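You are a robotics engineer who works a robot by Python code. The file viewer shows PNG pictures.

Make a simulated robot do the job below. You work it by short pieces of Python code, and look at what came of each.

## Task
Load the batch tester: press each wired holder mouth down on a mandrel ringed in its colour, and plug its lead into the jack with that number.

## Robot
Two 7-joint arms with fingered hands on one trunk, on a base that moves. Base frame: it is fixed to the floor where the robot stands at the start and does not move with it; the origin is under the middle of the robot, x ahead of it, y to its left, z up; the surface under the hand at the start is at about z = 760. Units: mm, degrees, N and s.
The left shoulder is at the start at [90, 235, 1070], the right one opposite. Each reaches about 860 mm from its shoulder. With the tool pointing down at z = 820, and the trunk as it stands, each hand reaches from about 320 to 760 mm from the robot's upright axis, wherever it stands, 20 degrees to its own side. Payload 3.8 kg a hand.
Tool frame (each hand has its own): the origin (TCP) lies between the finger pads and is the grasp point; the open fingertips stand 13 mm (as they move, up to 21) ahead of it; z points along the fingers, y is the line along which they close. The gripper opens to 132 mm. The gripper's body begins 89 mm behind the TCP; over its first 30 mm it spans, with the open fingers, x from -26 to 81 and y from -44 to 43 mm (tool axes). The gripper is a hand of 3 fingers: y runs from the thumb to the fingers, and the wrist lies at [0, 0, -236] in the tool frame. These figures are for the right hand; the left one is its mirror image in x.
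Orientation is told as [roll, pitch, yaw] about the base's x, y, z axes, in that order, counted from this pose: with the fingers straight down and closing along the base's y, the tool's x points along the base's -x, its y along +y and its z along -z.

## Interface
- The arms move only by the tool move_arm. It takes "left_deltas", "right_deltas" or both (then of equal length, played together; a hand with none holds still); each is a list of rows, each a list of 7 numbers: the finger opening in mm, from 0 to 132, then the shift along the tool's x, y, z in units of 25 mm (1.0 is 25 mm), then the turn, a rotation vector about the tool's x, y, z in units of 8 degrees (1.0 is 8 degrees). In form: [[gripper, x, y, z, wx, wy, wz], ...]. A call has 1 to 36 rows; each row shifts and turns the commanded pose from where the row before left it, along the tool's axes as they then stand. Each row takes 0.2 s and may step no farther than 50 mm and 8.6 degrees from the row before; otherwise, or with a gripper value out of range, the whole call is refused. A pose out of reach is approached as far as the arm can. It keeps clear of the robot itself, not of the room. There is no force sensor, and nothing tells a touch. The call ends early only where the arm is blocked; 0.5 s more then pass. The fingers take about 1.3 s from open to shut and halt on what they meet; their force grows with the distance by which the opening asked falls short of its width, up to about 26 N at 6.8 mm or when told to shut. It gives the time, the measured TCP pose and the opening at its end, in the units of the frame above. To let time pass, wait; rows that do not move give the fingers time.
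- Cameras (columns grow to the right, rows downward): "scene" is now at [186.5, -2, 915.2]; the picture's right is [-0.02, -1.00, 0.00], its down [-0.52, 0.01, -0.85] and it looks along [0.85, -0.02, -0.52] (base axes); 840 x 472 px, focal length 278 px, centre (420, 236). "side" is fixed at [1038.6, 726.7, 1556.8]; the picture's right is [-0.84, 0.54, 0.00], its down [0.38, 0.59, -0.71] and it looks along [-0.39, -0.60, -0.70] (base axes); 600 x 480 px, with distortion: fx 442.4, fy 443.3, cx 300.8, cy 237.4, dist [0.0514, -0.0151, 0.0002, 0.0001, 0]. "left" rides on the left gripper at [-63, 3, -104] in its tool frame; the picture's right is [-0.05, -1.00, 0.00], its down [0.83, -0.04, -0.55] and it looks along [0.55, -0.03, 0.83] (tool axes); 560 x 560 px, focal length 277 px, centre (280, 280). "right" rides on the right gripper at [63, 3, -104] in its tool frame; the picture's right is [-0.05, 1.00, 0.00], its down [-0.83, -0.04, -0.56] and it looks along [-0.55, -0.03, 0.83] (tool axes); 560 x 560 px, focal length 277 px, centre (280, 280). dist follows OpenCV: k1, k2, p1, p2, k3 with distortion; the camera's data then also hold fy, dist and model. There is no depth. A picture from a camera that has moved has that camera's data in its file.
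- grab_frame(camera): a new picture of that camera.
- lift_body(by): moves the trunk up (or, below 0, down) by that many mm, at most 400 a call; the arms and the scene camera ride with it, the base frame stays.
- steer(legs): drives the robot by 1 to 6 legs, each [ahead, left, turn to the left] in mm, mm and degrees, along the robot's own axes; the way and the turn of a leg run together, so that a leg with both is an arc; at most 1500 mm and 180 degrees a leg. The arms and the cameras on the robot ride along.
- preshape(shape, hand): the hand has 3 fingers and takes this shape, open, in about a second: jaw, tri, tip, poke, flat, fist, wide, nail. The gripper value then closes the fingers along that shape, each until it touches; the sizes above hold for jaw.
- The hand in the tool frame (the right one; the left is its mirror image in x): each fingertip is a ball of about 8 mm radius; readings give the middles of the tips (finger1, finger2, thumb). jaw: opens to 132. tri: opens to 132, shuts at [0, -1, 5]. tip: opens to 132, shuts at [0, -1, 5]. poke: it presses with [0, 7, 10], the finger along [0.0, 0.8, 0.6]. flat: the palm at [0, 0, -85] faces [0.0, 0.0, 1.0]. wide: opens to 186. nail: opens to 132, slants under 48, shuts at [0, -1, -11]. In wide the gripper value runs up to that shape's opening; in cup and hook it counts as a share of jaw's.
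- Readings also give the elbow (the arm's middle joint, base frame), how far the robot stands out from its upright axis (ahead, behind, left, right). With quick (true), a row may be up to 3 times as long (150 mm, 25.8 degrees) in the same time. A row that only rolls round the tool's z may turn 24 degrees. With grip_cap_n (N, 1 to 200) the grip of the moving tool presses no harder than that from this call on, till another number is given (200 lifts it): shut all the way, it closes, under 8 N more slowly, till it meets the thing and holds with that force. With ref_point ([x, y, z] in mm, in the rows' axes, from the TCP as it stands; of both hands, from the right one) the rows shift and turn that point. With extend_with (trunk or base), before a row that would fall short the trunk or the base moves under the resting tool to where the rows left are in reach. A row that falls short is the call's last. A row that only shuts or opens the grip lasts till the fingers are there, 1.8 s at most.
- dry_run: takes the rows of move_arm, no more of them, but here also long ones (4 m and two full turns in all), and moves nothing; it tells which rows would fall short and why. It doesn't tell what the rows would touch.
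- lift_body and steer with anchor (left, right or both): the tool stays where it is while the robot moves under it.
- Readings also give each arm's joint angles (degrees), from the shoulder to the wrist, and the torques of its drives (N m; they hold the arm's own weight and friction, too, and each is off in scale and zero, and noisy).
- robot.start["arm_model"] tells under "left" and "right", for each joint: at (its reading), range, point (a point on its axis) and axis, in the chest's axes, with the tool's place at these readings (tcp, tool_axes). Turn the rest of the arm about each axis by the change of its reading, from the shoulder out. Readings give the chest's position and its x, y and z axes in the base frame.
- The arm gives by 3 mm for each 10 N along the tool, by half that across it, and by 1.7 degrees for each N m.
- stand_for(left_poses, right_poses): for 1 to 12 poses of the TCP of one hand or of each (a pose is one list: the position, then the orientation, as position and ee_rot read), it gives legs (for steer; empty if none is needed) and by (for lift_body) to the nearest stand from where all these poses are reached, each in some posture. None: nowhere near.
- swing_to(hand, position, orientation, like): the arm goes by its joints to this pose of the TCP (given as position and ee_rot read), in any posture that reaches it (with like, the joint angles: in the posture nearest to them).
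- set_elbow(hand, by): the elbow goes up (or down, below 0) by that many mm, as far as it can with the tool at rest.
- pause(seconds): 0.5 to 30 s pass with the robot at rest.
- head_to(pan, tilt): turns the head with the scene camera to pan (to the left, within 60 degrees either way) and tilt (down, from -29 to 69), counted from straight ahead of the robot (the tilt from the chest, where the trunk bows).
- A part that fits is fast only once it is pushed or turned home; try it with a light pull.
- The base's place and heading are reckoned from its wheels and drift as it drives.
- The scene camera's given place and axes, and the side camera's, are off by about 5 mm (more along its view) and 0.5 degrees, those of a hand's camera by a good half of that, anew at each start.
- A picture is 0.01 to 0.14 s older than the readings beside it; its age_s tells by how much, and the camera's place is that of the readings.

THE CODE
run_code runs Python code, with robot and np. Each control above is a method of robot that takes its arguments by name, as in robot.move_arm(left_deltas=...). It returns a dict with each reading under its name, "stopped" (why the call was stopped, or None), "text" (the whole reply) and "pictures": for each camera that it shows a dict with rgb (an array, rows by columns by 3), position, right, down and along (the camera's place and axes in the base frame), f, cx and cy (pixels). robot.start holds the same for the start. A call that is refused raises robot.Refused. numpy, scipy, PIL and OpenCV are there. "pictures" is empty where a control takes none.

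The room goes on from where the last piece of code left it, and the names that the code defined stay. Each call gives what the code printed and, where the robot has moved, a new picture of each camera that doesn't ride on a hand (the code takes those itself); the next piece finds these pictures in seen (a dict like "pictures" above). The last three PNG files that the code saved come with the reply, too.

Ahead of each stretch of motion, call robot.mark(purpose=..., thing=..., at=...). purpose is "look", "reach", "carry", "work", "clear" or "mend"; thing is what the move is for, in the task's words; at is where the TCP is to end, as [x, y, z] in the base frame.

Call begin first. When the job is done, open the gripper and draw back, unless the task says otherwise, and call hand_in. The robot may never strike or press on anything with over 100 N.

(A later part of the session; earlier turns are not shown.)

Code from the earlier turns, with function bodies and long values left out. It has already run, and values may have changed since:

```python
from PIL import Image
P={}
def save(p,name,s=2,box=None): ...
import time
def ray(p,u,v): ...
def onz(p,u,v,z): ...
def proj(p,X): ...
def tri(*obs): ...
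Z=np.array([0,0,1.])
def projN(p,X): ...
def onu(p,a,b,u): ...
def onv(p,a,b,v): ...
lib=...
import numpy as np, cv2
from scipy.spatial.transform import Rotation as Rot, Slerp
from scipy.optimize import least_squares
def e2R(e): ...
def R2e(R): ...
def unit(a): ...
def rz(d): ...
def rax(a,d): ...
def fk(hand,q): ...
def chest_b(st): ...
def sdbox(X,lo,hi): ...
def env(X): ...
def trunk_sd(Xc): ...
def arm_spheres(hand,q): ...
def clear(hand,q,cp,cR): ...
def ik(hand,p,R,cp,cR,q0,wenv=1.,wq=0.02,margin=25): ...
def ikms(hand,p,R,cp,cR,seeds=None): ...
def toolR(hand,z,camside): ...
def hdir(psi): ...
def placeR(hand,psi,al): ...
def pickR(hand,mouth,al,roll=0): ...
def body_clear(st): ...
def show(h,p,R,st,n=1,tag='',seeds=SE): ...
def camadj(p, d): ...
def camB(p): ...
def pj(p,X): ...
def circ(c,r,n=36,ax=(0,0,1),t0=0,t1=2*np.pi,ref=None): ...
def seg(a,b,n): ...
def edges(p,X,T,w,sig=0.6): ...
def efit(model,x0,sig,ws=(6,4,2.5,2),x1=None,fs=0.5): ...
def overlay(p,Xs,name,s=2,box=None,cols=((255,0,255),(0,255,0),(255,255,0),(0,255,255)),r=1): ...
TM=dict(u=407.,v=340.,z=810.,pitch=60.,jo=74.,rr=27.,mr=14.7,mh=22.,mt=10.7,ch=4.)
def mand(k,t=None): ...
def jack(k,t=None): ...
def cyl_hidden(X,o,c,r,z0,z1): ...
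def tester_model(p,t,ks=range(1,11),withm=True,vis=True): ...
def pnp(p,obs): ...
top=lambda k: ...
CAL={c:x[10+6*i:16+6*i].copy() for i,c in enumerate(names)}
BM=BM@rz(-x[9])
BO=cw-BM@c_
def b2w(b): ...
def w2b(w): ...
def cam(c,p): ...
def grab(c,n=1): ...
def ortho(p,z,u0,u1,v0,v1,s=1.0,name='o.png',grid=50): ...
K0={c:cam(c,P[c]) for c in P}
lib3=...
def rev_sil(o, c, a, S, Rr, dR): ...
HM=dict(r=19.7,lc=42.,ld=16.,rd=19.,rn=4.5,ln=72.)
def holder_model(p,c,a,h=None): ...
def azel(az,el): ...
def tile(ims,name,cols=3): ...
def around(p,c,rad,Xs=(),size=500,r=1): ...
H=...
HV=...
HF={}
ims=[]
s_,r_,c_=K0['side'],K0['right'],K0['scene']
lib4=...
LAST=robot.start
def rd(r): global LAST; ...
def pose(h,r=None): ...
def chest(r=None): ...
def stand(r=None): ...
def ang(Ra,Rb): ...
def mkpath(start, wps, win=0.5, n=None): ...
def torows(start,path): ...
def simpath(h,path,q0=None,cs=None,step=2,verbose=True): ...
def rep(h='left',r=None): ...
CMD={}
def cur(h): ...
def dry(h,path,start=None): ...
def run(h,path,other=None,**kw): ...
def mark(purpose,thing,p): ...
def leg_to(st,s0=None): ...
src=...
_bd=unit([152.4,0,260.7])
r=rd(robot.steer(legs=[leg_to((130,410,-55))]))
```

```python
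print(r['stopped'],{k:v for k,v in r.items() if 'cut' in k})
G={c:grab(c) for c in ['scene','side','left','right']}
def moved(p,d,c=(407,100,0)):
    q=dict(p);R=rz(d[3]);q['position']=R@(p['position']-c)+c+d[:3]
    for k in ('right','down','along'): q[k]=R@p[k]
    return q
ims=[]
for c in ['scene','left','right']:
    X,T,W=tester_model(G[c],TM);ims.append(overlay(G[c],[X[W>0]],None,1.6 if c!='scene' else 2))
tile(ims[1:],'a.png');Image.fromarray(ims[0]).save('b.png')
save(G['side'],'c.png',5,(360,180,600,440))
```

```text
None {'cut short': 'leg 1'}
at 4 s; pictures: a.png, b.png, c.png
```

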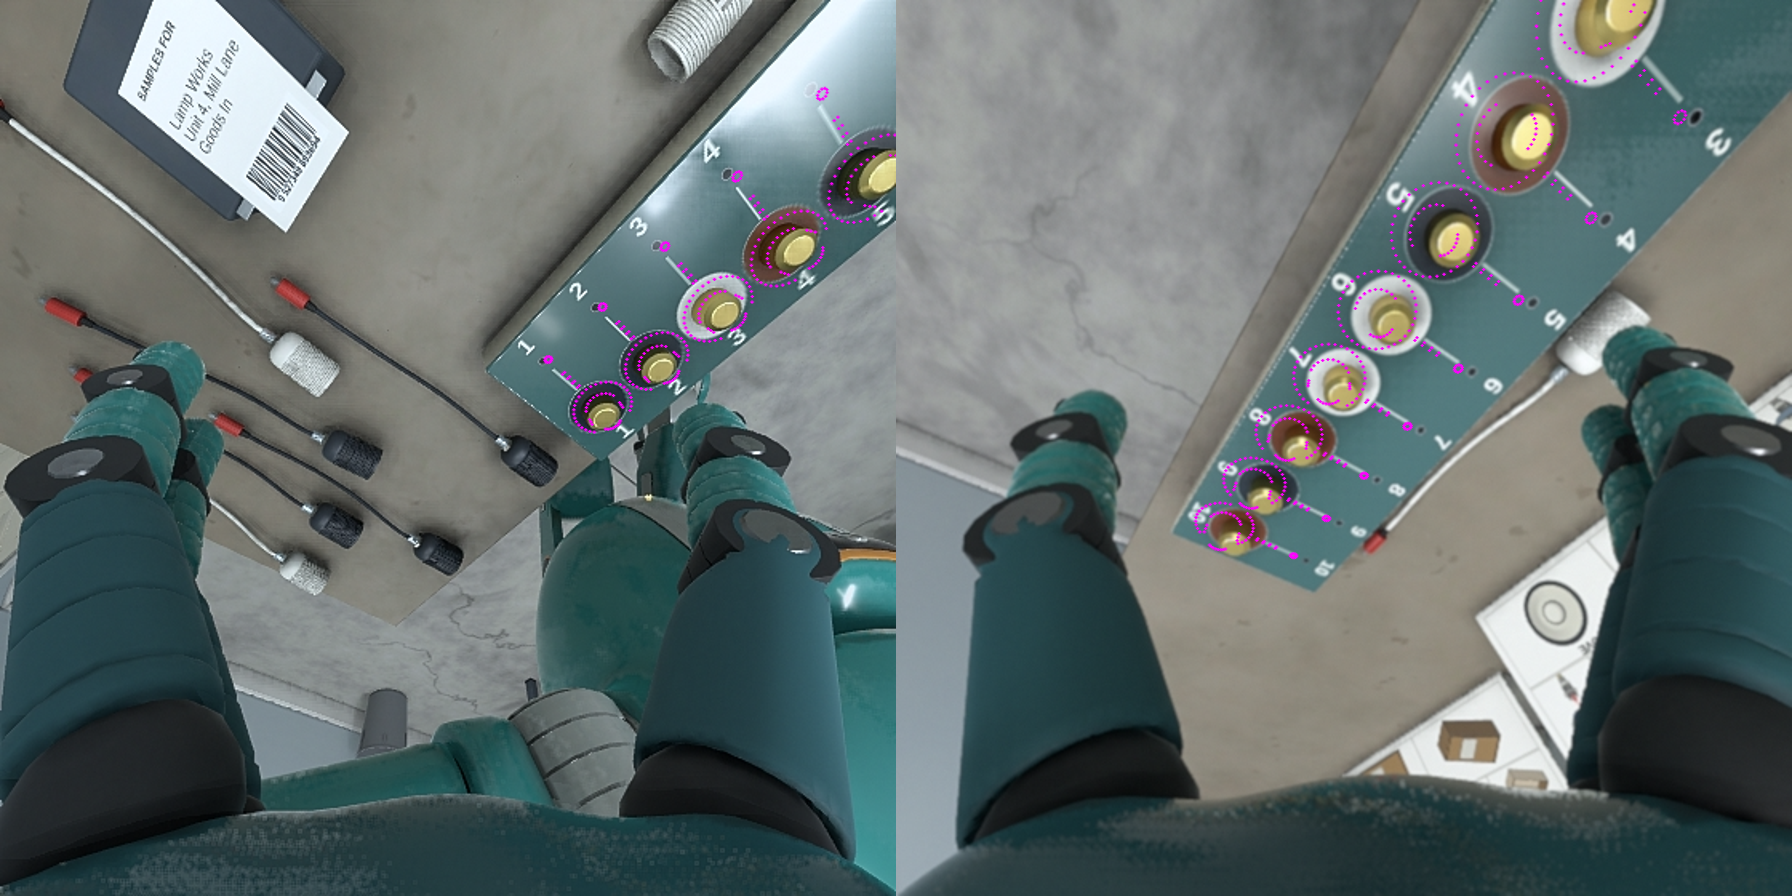

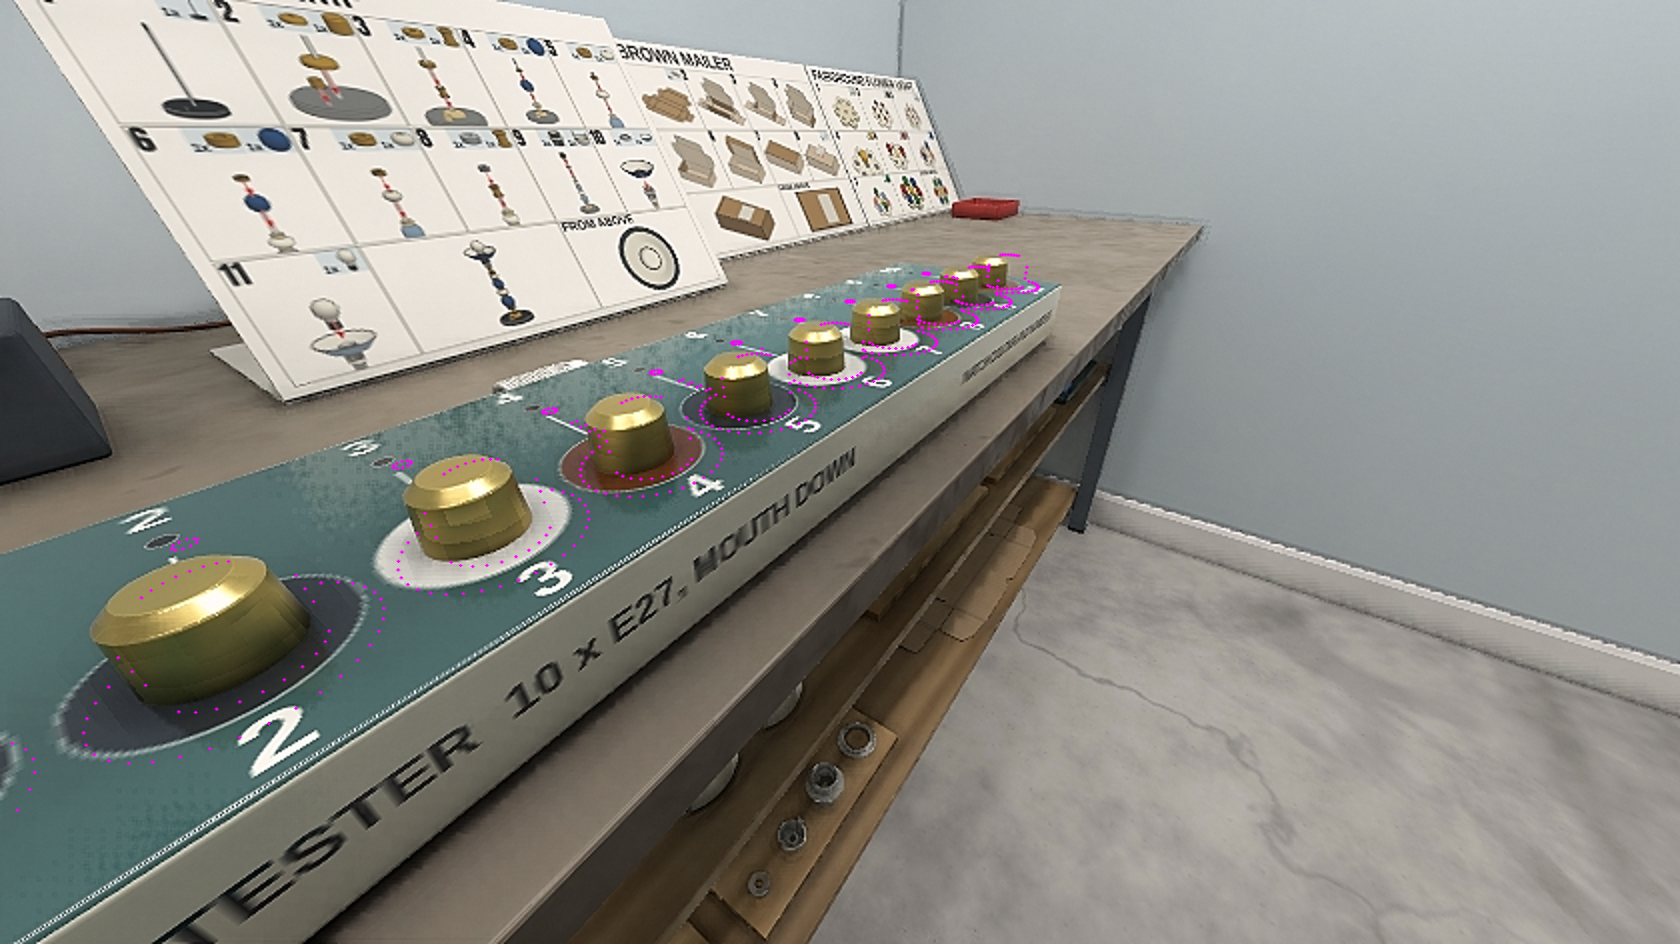

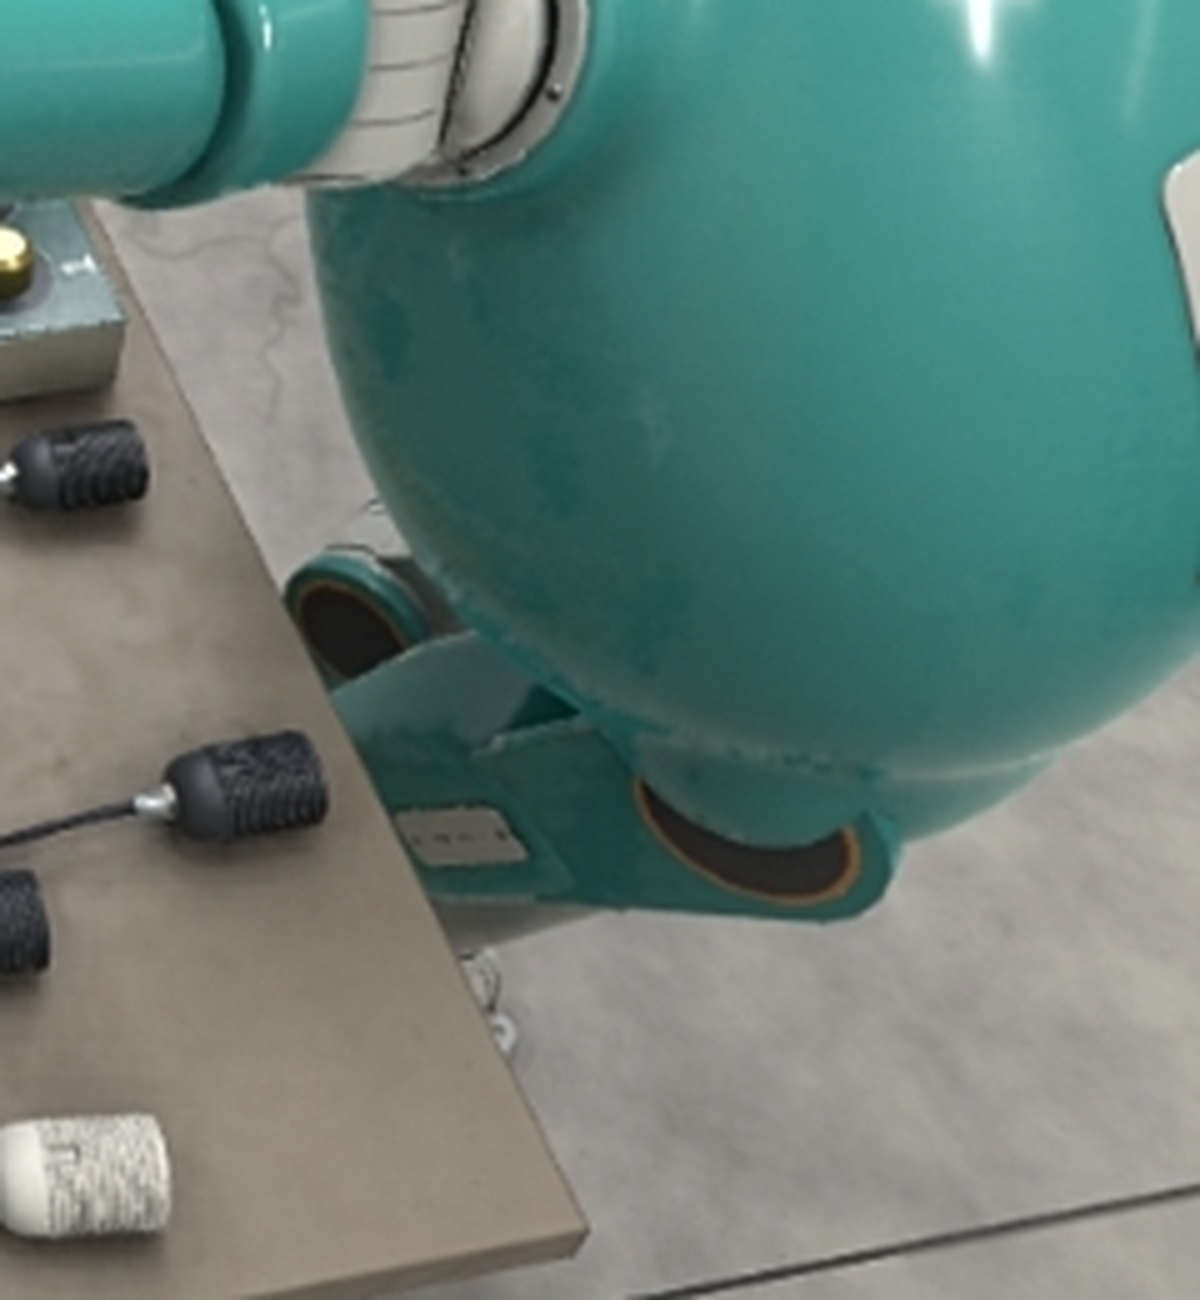

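```python
lib5=r'''
def raw(c,n=1):
    ps=[robot.grab_frame(camera=c)['pictures'][c] for i in range(n)]
    p=dict(ps[-1]);p['rgb']=np.mean([q['rgb'] for q in ps],0).round().astype(np.uint8);return p
def hand_hidden(X,o,h,r=None,extra=()):
    # rough mask of the fingers and the palm of hand h
    r=r or LAST;p,R=pose(h,r);caps=[]
    for t in r[h+'_fingertips']:
        t=np.array(t);sg=np.sign(t[1]);k1=t+[0,sg*(8+(75-abs(t[1]))*.12),-20];k2=np.array([t[0],sg*(42+abs(t[1])*.38),-42]);k3=np.array([t[0],sg*30,-95])
        caps+=[(t,k1,10.5),(k1,k2,14),(k2,k3,15)]
    caps.append((np.array([0,-22,-112.]),np.array([0,22,-112.]),34))
    caps=[(p+R@a,p+R@b,rr) for a,b,rr in caps]+list(extra)
    d=X-o;L=np.linalg.norm(d,axis=1);d=d/L[:,None];hid=np.zeros(len(X),bool)
    for a,b,rr in caps:
        for s in np.linspace(0,1,8):
            c=a+(b-a)*s-o;t=d@c;hid|=(t>0)&(t<L+0)&(c@c-t*t<rr*rr)
    return hid
def fitview(p,ws=(4,2.5,2),hands=('left','right'),extra=(),sig=(4,4,4,.6,.6,.6),r=None):
    X,T,W=tester_model(p,TM)
    for h in hands: W[hand_hidden(X,p['position'],h,r,extra)]=0
    x=pj(p,X);Hh,Ww=p['rgb'].shape[:2];k=(W>0)&((X-p['position'])@p['along']>20)&(x[:,0]>0)&(x[:,0]<Ww)&(x[:,1]>0)&(x[:,1]<Hh);X,T,W=X[k],T[k],W[k]
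    edges(p,X[:2],T[:2],2)
    d,sd=efit(lambda d:[(camadj(p,d),X,T,W)],np.zeros(6),sig,ws)
    q=camadj(p,d);e=edges(q,X,T,2);res=((pj(q,X)-e[0])*e[1]).sum(1);w=e[2]*W/(1+(res/.5)**2)
    J=np.stack([((pj(camadj(q,np.eye(6)[i]*.01),X)-pj(q,X))*e[1]).sum(1)/.01*w for i in range(6)],1)
    return q,J.T@J/1.0,X,d,float(np.median(np.abs(res[e[2]>.5])))
def setframe(d,c=np.array([407,100,0.])):
    global BM,BO
    # bench coordinates change as b -> rz(d3)(b-c)+c+d
    for h in list(CMD): CMD[h]=(rz(d[3])@(CMD[h][0]-c)+c+d[:3],rz(d[3])@CMD[h][1])
    cw=BO+BM@c;BM=BM@rz(-d[3]);BO=cw-BM@(c+np.array(d[:3]))
def camdiff(p,q):
    A=np.stack([p['right'],p['down'],p['along']],1);B=np.stack([q['right'],q['down'],q['along']],1)
    return np.concatenate([A.T@(q['position']-p['position']),np.degrees(Rot.from_matrix(A.T@B).as_rotvec())])
VIEWS=[];STANDS=[]
def addview(c,rw,show=None,**kw):
    q,I,X,d,m=fitview(cam(c,rw),**kw);print(c,'n',len(X),'d',d,'med %.2f'%m)
    VIEWS.append(dict(c=c,raw={k:v for k,v in rw.items() if k!='rgb'},q={k:v for k,v in q.items() if k!='rgb' and not k.startswith('sm')},I=I,s=len(STANDS)-1))
    if show is not None: show.append(overlay(q,[X],None,1.5))
    return q
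def bundle(verbose=True):
    global BM,BO
    cs=['left','right','scene'];ns=len(STANDS);c0=np.array([407,100,0.])
    Ls=[]
    for v in VIEWS:
        Cv=np.linalg.inv(v['I']+np.eye(6)*1e-6)+np.diag(np.array([.35,.35,.35,.08,.08,.08])**2);Ls.append(np.linalg.cholesky(np.linalg.inv(Cv)).T)
    def frames(x):
        out=[]
        for i,(M,O) in enumerate(STANDS):
            d=np.array([*x[19+3*i:21+3*i],0]);M2=M@rz(-x[21+3*i]);O2=O+M@c0-M2@(c0+d);O2[2]=-x[18];out.append((M2,O2))
        return out
    def f(x):
        F=frames(x);r=[x[:18]/np.array([1.8,1.8,2.2,.2,.2,.2]*2+[3,3,4.5,.35,.35,.35]),x[18:19]/3,x[19:]/30]
        for v,L in zip(VIEWS,Ls):
            i=cs.index(v['c']);p=camadj(v['raw'],x[6*i:6*i+6]);M,O=F[v['s']]
            p['position']=M.T@(p['position']-O)
            for k in ('right','down','along'): p[k]=M.T@p[k]
            r.append(L@camdiff(v['q'],p))
        return np.concatenate(r)
    s=least_squares(f,np.concatenate([CAL[c] for c in cs]+[[-BO[2]],np.zeros(3*ns)]),loss='soft_l1',f_scale=2);x=s.x
    sd=np.sqrt(np.diag(np.linalg.inv(s.jac.T@s.jac)))
    for i,c in enumerate(cs): CAL[c]=x[6*i:6*i+6].copy()
    STANDS[:]=frames(x);M,O=STANDS[-1]
    for h in list(CMD): CMD[h]=(M.T@(BO+BM@CMD[h][0]-O),M.T@BM@CMD[h][1])
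    BM,BO=M,O
    if verbose:
        for i,c in enumerate(cs): print(c,CAL[c],sd[6*i:6*i+6])
        print('dz',x[18],sd[18],'stand change',x[-3:],'res',np.round(np.linalg.norm(s.fun[19+3*ns:].reshape(-1,6),axis=1),1)[-12:])
def relocate(cs=('scene','left','right'),ws=(12,8,5,3),guess=None):
    Rw={c:raw(c) for c in cs};G={c:cam(c,Rw[c]) for c in cs};M={}
    for c in cs:
        X,T,W=tester_model(G[c],TM)
        for h in ('left','right'): W[hand_hidden(X,G[c]['position'],h)]=0
        k=(W>0)&((X-G[c]['position'])@G[c]['along']>20);M[c]=(X[k],T[k],W[k]);edges(G[c],X[:2],T[:2],2)
    d,sd=efit(lambda d:[(moved(G[c],[d[0],d[1],0,d[2]]),*M[c]) for c in cs],[0,0,0],[20,20,3],ws,guess)
    print('drift',d,sd);setframe([d[0],d[1],0,d[2]]);STANDS.append((BM.copy(),BO.copy()));return Rw
'''
open('lib5.py','w').write(lib5);exec(lib5)
t0=time.time()
STANDS.append((BM.copy(),BO.copy()))
for c in ['left','right','scene']: addview(c,P[c],r=robot.start)
Rw=relocate(guess=[-8,-2,-1])
ims=[]
for c in Rw: addview(c,Rw[c],ims)
tile([ims[1],ims[2]],'a.png');Image.fromarray(ims[0]).save('b.png')
bundle();print(stand(),body_clear(stand()),time.time()-t0)
```

```text
left n 126 d [-1.82  0.22  0.8   0.13  0.13  0.07] med 0.25
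right n 549 d [-0.06  0.61 -0.56  0.06  0.03  0.01] med 0.50
scene n 533 d [-0.55  0.33 -0.82  0.    0.05 -0.  ] med 0.25
drift [-9.37 -2.61 -0.94] [0.06 0.04 0.02]
scene n 532 d [-0.54  0.22 -0.36  0.03  0.16 -0.12] med 0.25
left n 344 d [-4.28 -3.96 -0.94 -0.32  0.28  0.54] med 0.25
right n 554 d [ 0.52  2.03  2.21  0.4   0.02 -0.17] med 0.50
left [-0.93  0.16  0.74 -0.01  0.01  0.11] [1.46 1.46 1.43 0.16 0.15 0.15]
right [-2.14  1.07  1.01  0.17  0.07 -0.  ] [1.5  1.4  1.46 0.13 0.12 0.13]
scene [-3.25  0.   -6.23  0.06 -0.1  -0.08] [1.58 1.35 1.56 0.08 0.14 0.1 ]
dz 0.3791986765920582 1.311685693316476 stand change [ 1.35 -0.36  0.01] res [1.1 2.4 0.7 0.8 1.4 2.8]
[119.25 415.58 -53.89] ({'table': 57, 'tester': 85}, 'knee u', 346, 'shoulder', array([ 350.,  512., 1058.])) 7.648503541946411
at 4 s; pictures: a.png, b.png
```

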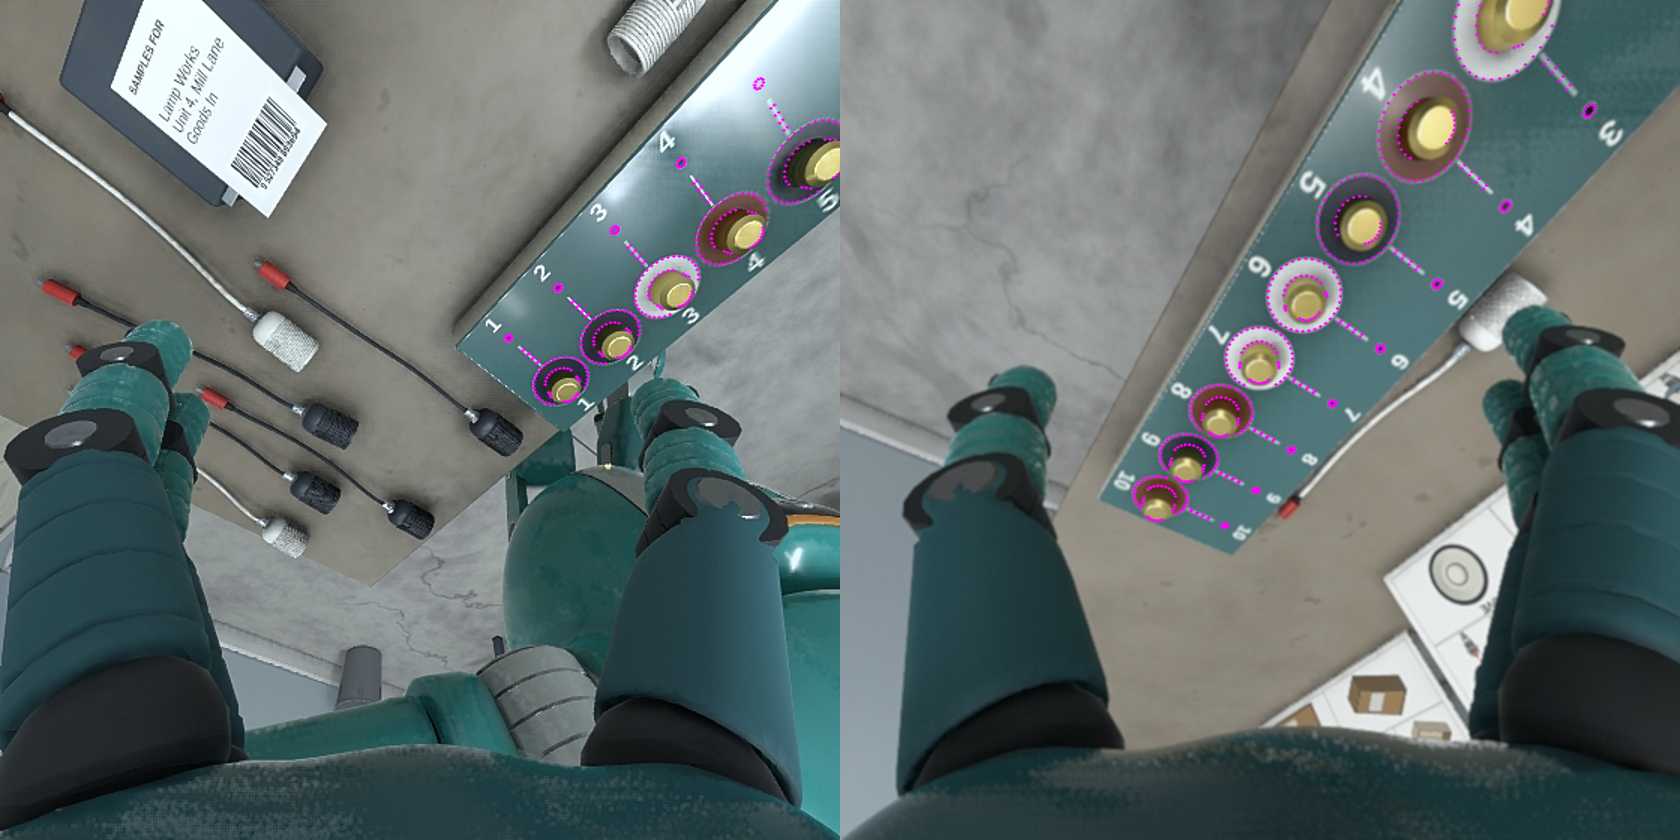

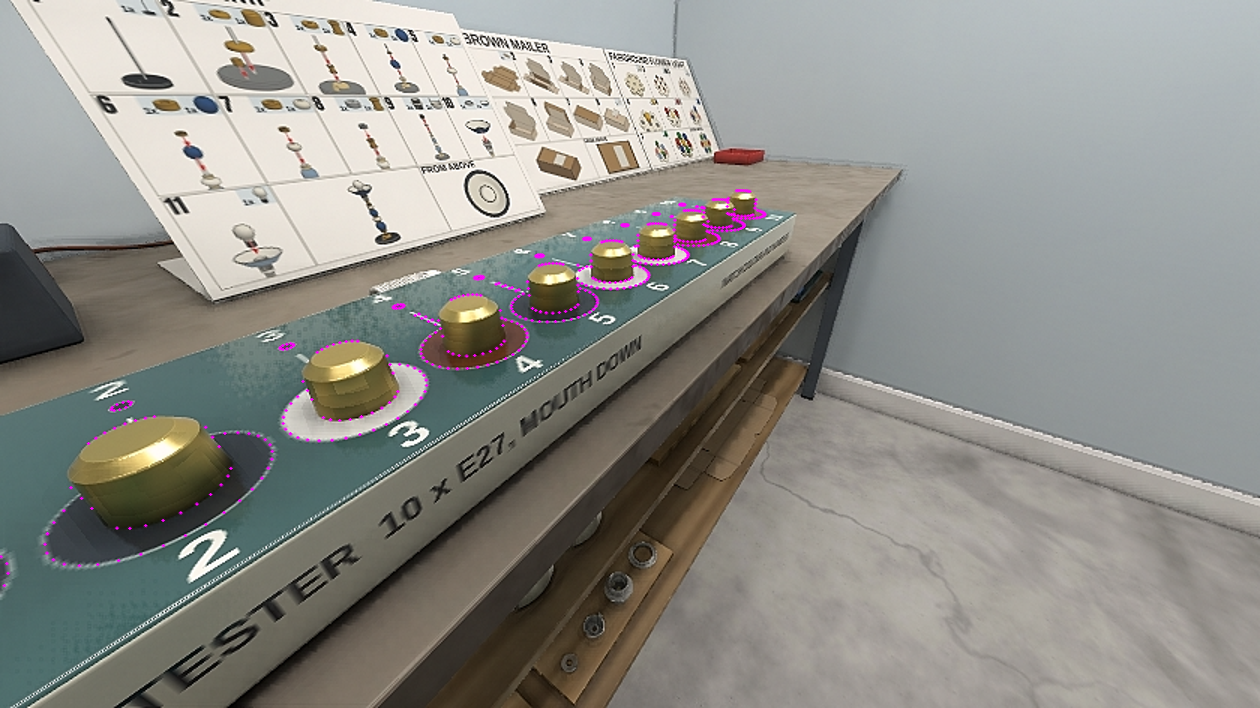

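```python
ZT=10.
def grasp_pose(c,a,al,roll=0,s=30,up=0):
    R=pickR('left',-np.array(a),al,roll);return np.array(c)+s*np.array(a)-ZT*R[:,2]+[0,0,up],R
B1=np.array([954.4,283,779]);aB1=hdir(89.2)
pg,Rg=grasp_pose(B1,aB1,25,8,up=1);print(pg,Rg[:,2],Rg[:,1])
pre=pg-70*Rg[:,2]
p0,R0l=cur('left');print(p0,R0l[:,0])
pathL=mkpath(cur('left'),[(pre+[-60,25,70],Rg,70,230),(pre,Rg,46,200)])
st=stand();pr,Rr=cur('right');park=np.array([st[0],st[1],0])+rz(st[2])@[180,-430,860]
pathR=mkpath(cur('right'),[((pr+park)/2+[0,0,40],Rr,132,240),(park,Rr,132,240)],n=None)
n=max(len(pathL),len(pathR));print(len(pathL),len(pathR))
pathL=mkpath(cur('left'),[(pre+[-60,25,70],Rg,70,230),(pre,Rg,46,200)],n=n)
pathR=mkpath(cur('right'),[((pr+park)/2+[0,0,40],Rr,132,240),(park,Rr,132,240)],n=n)
simpath('left',pathL);dry('left',pathL+[(pg,Rg,46)]);dry('right',pathR)
```

```text
[953.62 317.24 788.97] [ 0.12 -0.42 -0.9 ] [-0.99  0.01 -0.14]
[ 601.63  325.26 1071.68] [-0.59  0.81 -0.  ]
23 14
1 [ 614.  327. 1065.] [111. 105. -46. 117. -57. 112. -35.] e0.0 ('trunk', 'upper', 196) [ 650.  599. 1171.]
3 [ 645.  332. 1049.] [107. 111. -49. 114. -58. 105. -31.] e0.0 ('trunk', 'upper', 195) [ 638.  625. 1173.]
5 [ 676.  338. 1032.] [104. 115. -53. 110. -59.  99. -25.] e0.0 ('board', 'cam', 190) [ 627.  643. 1175.]
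7 [ 708.  343. 1016.] [101. 118. -57. 106. -58.  92. -19.] e0.0 ('board', 'cam', 181) [ 618.  655. 1178.]
9 [739. 348. 999.] [ 98. 120. -61. 102. -57.  86. -11.] e0.0 ('board', 'cam', 185) [ 612.  662. 1180.]
11 [770. 353. 983.] [ 96. 121. -65.  99. -56.  80.  -3.] e0.0 ('board', 'hand', 178) [ 610.  666. 1181.]
13 [802. 358. 966.] [ 94. 121. -68.  95. -55.  74.   6.] e0.0 ('board', 'hand', 172) [ 610.  666. 1180.]
15 [833. 363. 949.] [ 92. 121. -71.  91. -54.  68.  16.] e0.0 ('wall', 'cam', 167) [ 612.  663. 1179.]
17 [864. 369. 933.] [ 89. 119. -73.  88. -53.  62.  27.] e0.0 ('wall', 'hand', 153) [ 617.  658. 1175.]
19 [902. 365. 902.] [ 87. 114. -76.  80. -52.  58.  32.] e0.0 ('wall', 'hand', 120) [ 635.  639. 1160.]
21 [942. 348. 856.] [ 85. 104. -77.  67. -50.  57.  26.] e0.0 ('wall', 'hand', 81) [ 662.  600. 1128.]
22 [945. 347. 852.] [ 85. 103. -77.  65. -50.  57.  25.] e0.0 ('wall', 'hand', 77) [ 664.  596. 1125.]
24 rows; every row is in reach
left fingertips at the last pose, as now bent (base frame): [[948.0, -14.0, 769.0], [939.0, -34.0, 779.0], [1081.0, -78.0, 796.0]]
23 rows; right hand would fall short: row 13, 14, 15, 18, 19, 20, 21, 22 (row 13: joint 4, 6 at its end (1 is at the shoulder); short by 15.0 mm and 0.0 degrees; the last pose is in reach with the trunk moved by -100.0 mm; with extend_with the robot looks for a place from which the rows are in reach)
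right fingertips at the last pose, as now bent (base frame): [[-32.0, 85.0, 854.0], [-26.0, 62.0, 854.0], [-173.0, 34.0, 855.0]]
at 4 s; pictures: scene, side
```

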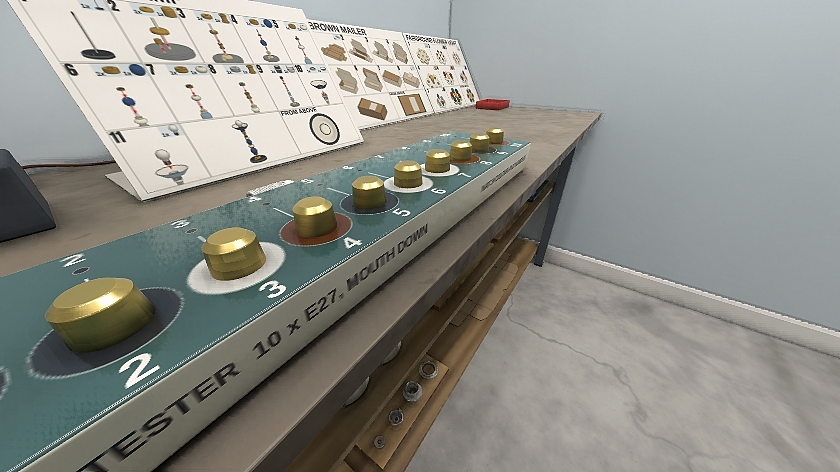

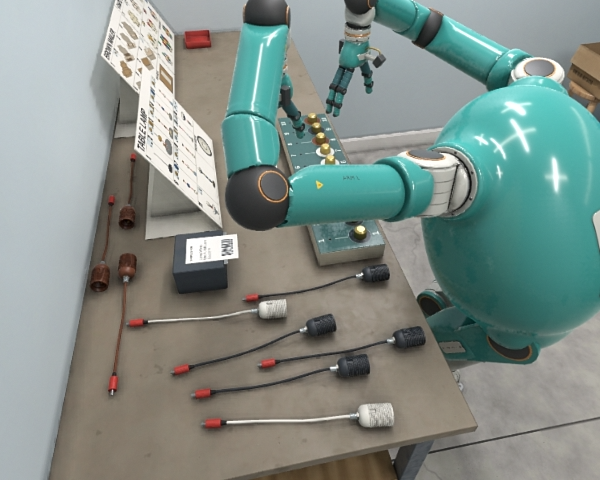

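```python
def rb(p,st=None):
    st=stand() if st is None else st;return np.array([st[0],st[1],0])+rz(st[2])@np.array(p,float)
park=rb([250,-540,880])
wR=[(rb([420,-300,950]),rz(-20)@Rr,132,240),(park,rz(-45)@Rr,132,240)]
pathR=mkpath(cur('right'),wR,n=len(pathL));dry('right',pathR)
simpath('right',pathR,step=4)
```

```text
23 rows; every row is in reach
right fingertips at the last pose, as now bent (base frame): [[-118.0, -69.0, 874.0], [-130.0, -90.0, 874.0], [-253.0, -6.0, 875.0]]
3 [298.  10. 993.] [ 120.   59.  -60.  111.  108. -104.   -2.] e0.0 ('trunk', 'cam', 162) [  33. -104. 1149.]
7 [202. -51. 969.] [ 113.   80.  -59.  120.  109. -100.   -8.] e0.0 ('trunk', 'upper', 189) [ -86. -100. 1143.]
11 [ 104. -100.  945.] [106. 101. -62. 123. 109. -94. -18.] e0.0 ('trunk', 'upper', 197) [-190.  -52. 1154.]
15 [  -8. -102.  918.] [102. 123. -71. 129. 109. -83. -28.] e0.0 ('trunk', 'upper', 191) [-270.   40. 1179.]
19 [-121. -104.  892.] [102. 140. -86. 126. 107. -77. -41.] e0.0 ('trunk', 'upper', 178) [-305.  124. 1188.]
22 [-170. -105.  880.] [101. 144. -91. 122. 107. -74. -47.] e0.0 ('trunk', 'upper', 172) [-310.  149. 1190.]
at 4 s; pictures: scene, side
```

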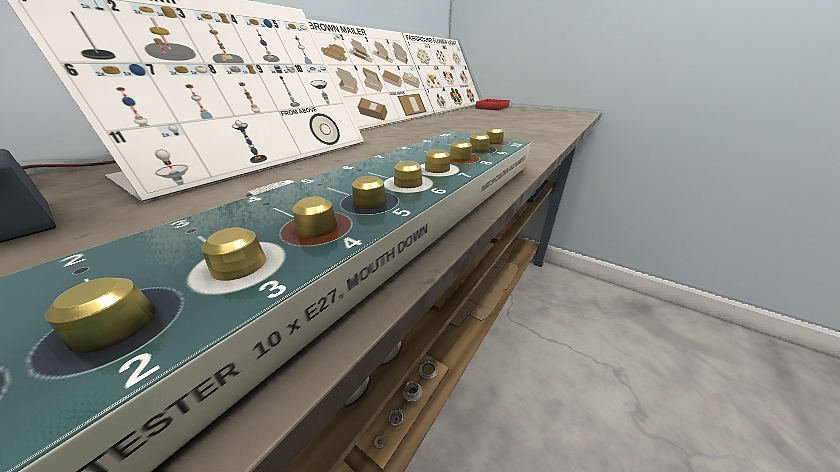

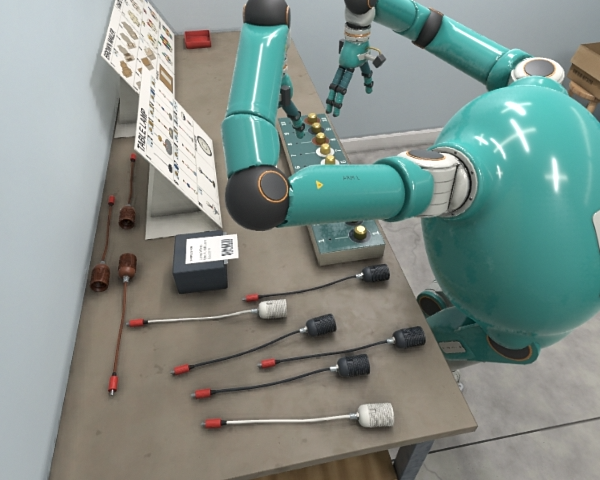

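```python
park=rb([330,-470,900])
wR=[(rb([420,-270,955]),rz(-18)@Rr,132,240),(park,rz(-35)@Rr,132,240)]
pathR=mkpath(cur('right'),wR,n=len(pathL))
t=robot.dry_run(left_deltas=torows(cur('left'),pathL),right_deltas=torows(cur('right'),pathR))['text'];print(t)
assert t.startswith('every')
mark('reach','brown holder',pg)
r=run('left',pathL,pathR);print(r['text'])
L=grab('left');ims=[]
Xs=[holder_model(L,np.array([*H[n][:2],779]) if n!='B1' else B1,hdir(H[n][2]))[0] for n in ('B1','B2','B3')]
overlay(L,Xs,'a.png',2.5)
```

```text
every row is in reach
left fingertips at the last pose, as now bent (base frame): [[951.0, 16.0, 832.0], [941.0, -3.0, 842.0], [1083.0, -48.0, 859.0]]
right fingertips at the last pose, as now bent (base frame): [[-26.0, -115.0, 894.0], [-34.0, -138.0, 894.0], [-170.0, -77.0, 895.0]]
t 9.6 stopped None | tcp [944.46 346.39 852.58] z [ 0.12 -0.42 -0.9 ] grip 45.1 q [75.1, 102.8, -65.4, 65.3, -51.8, 57.9, 26.6] elb [ 664.  597. 1121.]
   off cmd [-0.74 -0.56  0.78] 0.14 deg
time: 9.6
left_position: [1013.9, -18.6, 852.2]
left_ee_rot: [-8.7, 24.8, 64.7]
left_gripper_width: 45.1
left_shape: jaw
left_fingertips: [[-11.9, 30.7, 5.0], [12.0, 31.6, 4.9], [0.5, -31.0, 4.2]]
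left_joint angles: [75.1, 102.8, -65.4, 65.3, -51.8, 57.9, 26.6]
left_joint torques: [6.65, 13.37, 5.95, -1.61, 0.11, -0.34, -0.04]
left_elbow: [841.4, 316.0, 1120.9]
right_position: [-101.2, -101.4, 898.1]
right_ee_rot: [-0.1, -0.1, -109.8]
right_gripper_width: 131.8
right_shape: jaw
right_fingertips: [[12.0, 74.1, 5.1], [-11.8, 73.7, 4.2], [0.5, -75.4, 3.8]]
right_joint angles: [94.1, 130.2, -73.8, 123.6, 109.4, -76.7, -38.3]
right_joint torques: [1.83, 5.71, 5.29, -0.73, -0.01, -0.12, -0.14]
right_elbow: [-230.9, 160.4, 1193.7]
left joints allow a turn about the tool's z of: [200.0, -140.0]
right joints allow a turn about the tool's z of: [210.0, -130.0]
trunk travel left (down, up): [-367.0, 114.0]
robot x, y, heading: [267.4, 340.5, -74.8]
stands out: [578.0, 280.0, 713.0, 602.0]
chest position: [281.7, 300.6, 1064.5]
chest axes: [[0.2343, -0.8545, -0.4636], [0.9644, 0.2644, 0.0], [0.1226, -0.4471, 0.886]]
head pan, tilt: [-1.2, 31.4]
at 10 s; pictures: scene, side, a.png
```

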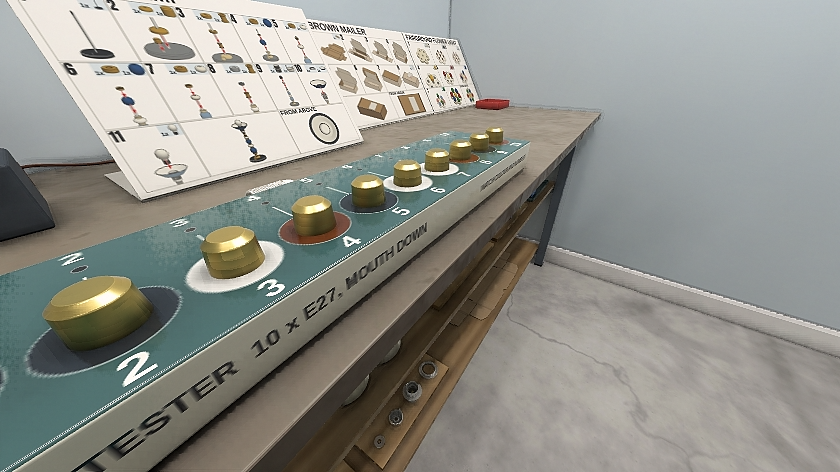

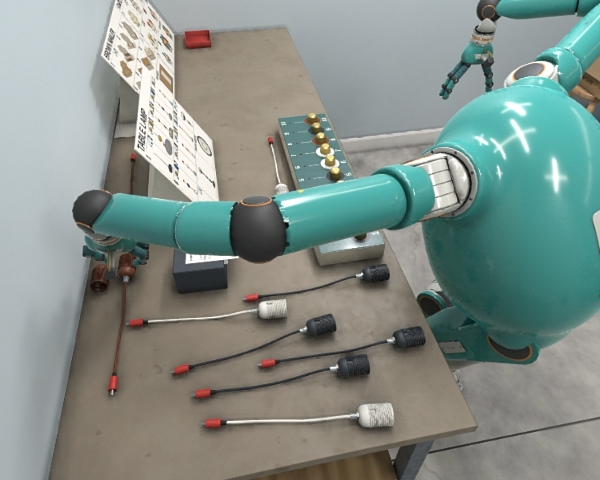

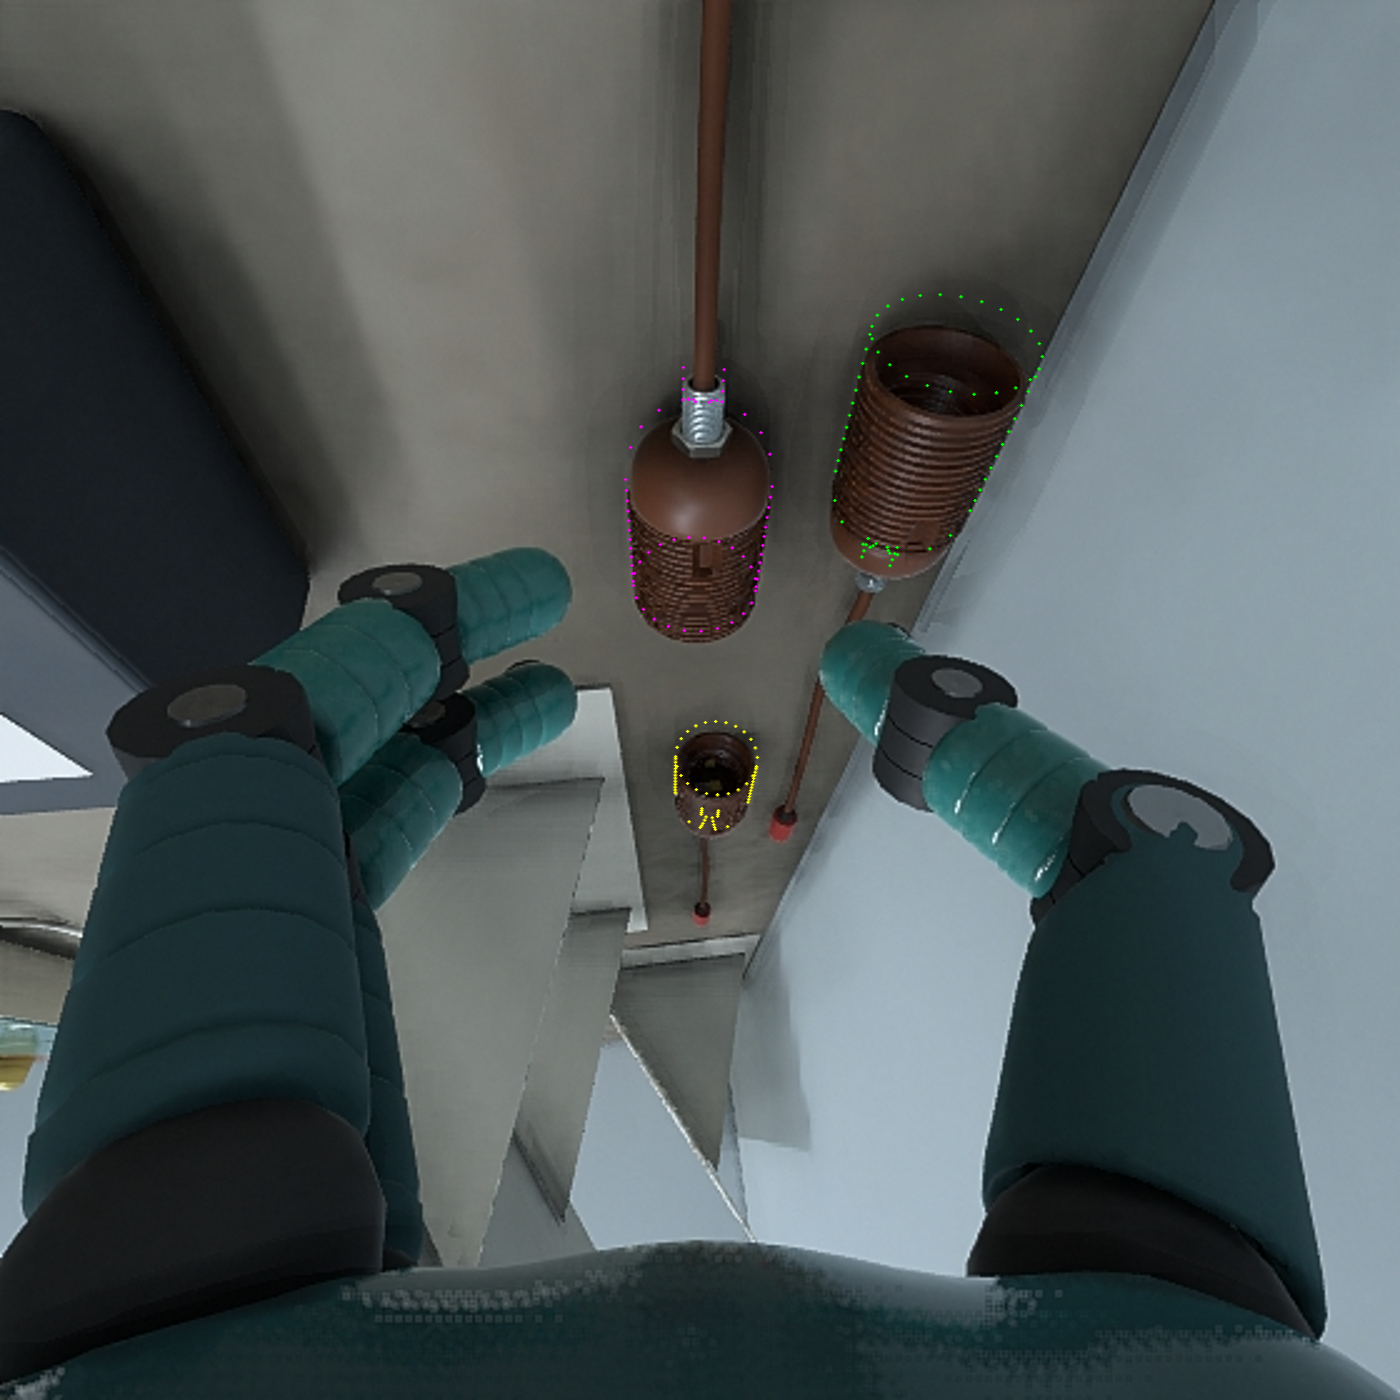

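```python
ZT=4.7
def toolcam(p,h='left',r=None):
    t,R=pose(h,r);q=dict(p);q['position']=R.T@(p['position']-t)
    for k in ('right','down','along'): q[k]=R.T@p[k]
    return q
Lt=toolcam(L);print(Lt['position'],Lt['along'])
def onx(p,a,b,x):
    o,d=ray(p,a,b);return o+d*(x-o[0])/d[0]
for nm,(a,b,x_) in dict(fDIP=(398,581,-21),fDIPout=(338,595,-21),fPIP=(208,703,-23),fPIPout=(108,735,-23),f2DIP=(425,714,3),tDIP=(957,683,-10),tDIPout=(1016,697,-10),tPIP=(1180,818,-11),tPIPout=(1274,865,-11)).items(): print(nm,onx(Lt,a/2.5,b/2.5,x_))
def fit_lying(ps,c,az,hid=True,ws=(6,4,2.5,2),sz=.7):
    def model(x):
        out=[]
        for p in ps:
            X,T,W=holder_model(p,x[:3],hdir(x[3]))
            out.append((p,X,T,W))
        return out
    for p in ps: edges(p,*circ(c,5,2),2)
    hm=[~hand_hidden(m[1],m[0]['position'],'left') for m in model(np.array([*c,az]))]
    x,sd=efit(lambda x:[(p,X,T,W*k) for (p,X,T,W),k in zip(model(x),hm)],[c[0],c[1],778.7,az],[8,8,sz,8],ws)
    return x,sd,[around(p,x[:3]+30*hdir(x[3]),60,[X[W*k>0]],500) for (p,X,T,W),k in zip(model(x),hm)]
ims=[]
for n,c,az in (('B1',[954.4,278,779],89.2),('B2',[1010,351,779],-90),('B3',[968,150,779],-90)):
    x,sd,im=fit_lying([L],np.array(c,float),az);ims+=im;print(n,x,sd);HF[n]=x
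tile(ims,'a.png')
print('back edge',onz(L,1213/2.5,2/2.5,760),onz(L,920/2.5,615/2.5,760),onz(L,748/2.5,975/2.5,760))
print('base corner',onz(L,610/2.5,687/2.5,762),'strut',onz(L,603/2.5,779/2.5,762),'box',onz(L,310/2.5,570/2.5,760))
tips=np.array(LAST['left_fingertips'])
Xs=[np.concatenate([circ(t,8,24,t-Lt['position'])[0] for t in tips])]
overlay(Lt,Xs,'b.png',5,(160,190,420,340))
```

```text
[ -61.72    2.95 -103.69] [ 0.55 -0.03  0.83]
fDIP [-21.    41.93 -15.73]
fDIPout [-21.    47.84 -20.84]
fPIP [-23.    47.46 -49.09]
fPIPout [-23.    52.93 -54.53]
f2DIP [  3.    43.14 -13.13]
tDIP [-10.   -37.45 -18.39]
tDIPout [-10.   -44.94 -21.56]
tPIP [-11.   -53.24 -46.99]
tPIPout [-11.   -59.2  -53.69]
B1 [954.71 277.65 779.    90.18] [0.19 0.81 0.51 0.3 ]
B2 [1011.09  350.07  779.12  -89.88] [0.34 0.35 0.49 0.51]
B3 [968.04 149.84 778.85 -89.7 ] [0.32 1.33 0.62 0.78]
back edge [1046.82  408.44  760.  ] [1048.28  231.78  760.  ] [1054.99 -569.99  760.  ]
base corner [922.97 200.72 762.  ] strut [912.51 111.8  762.  ] box [836.  279.1 760. ]
at 10 s; pictures: a.png, b.png
```

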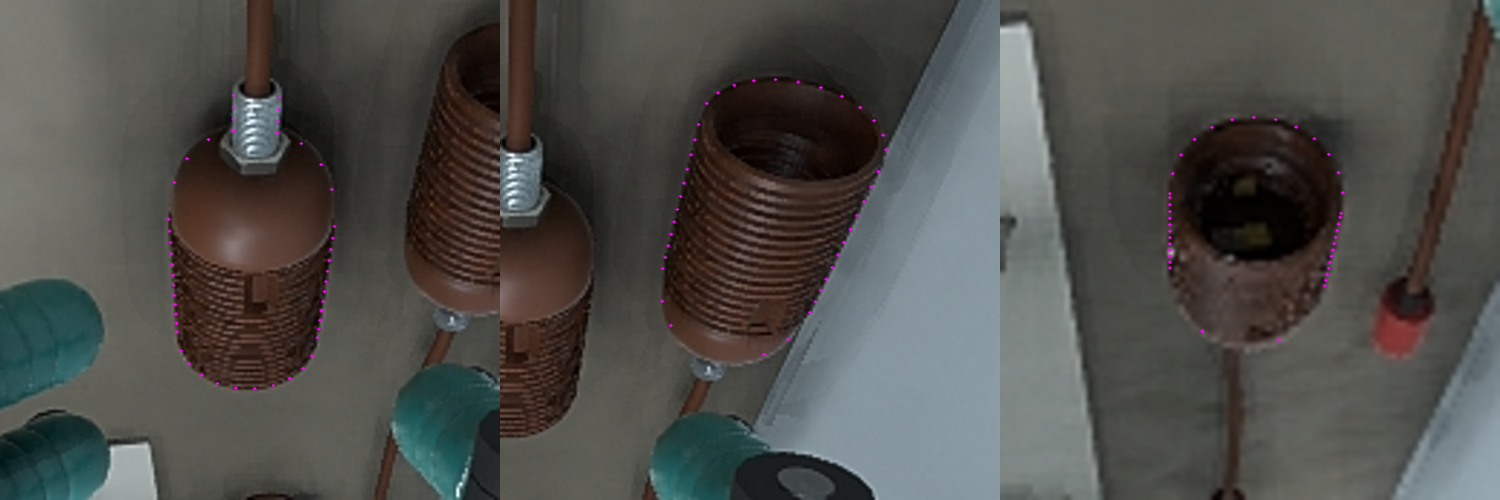

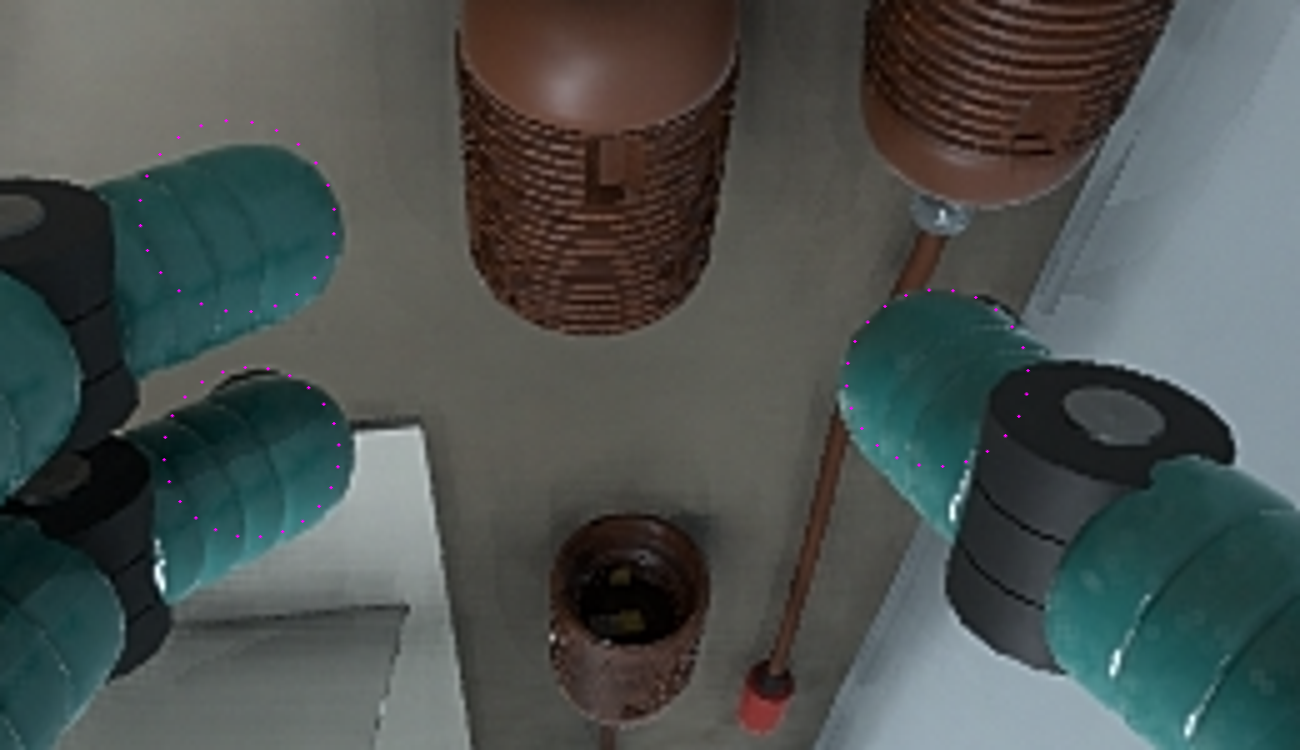

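```python
B1=HF['B1'][:3];aB1=hdir(HF['B1'][3])
pg,Rg=grasp_pose(B1+[-.7,0,0],aB1,25,8,s=29,up=1)
pc,Rc=cur('left');pm,Rm=pose('left')
path=mkpath(cur('left'),[(pg-25*Rg[:,2],Rg,46,120),(pg,Rg,46,70)],win=.4)
path+=[(pg,Rg,46),(pg,Rg,0)]
mark('reach','brown holder',pg)
r=run('left',path);print(r['left_fingertips'])
L=grab('left')
overlay(L,[holder_model(L,B1,aB1)[0]],'a.png',2.2)
```

```text
t 12.7 stopped None | tcp [952.38 309.69 785.58] z [ 0.13 -0.42 -0.9 ] grip 31.8 q [77.4, 93.2, -71.5, 59.1, -52.5, 51.9, 26.7] elb [ 680.  560. 1077.]
   off cmd [-0.95  1.06  1.36] 0.20 deg
[[-11.5, 21.9, 5.2], [11.9, 22.0, 5.5], [0.6, -23.6, 3.5]]
at 13 s; pictures: scene, side, a.png
```

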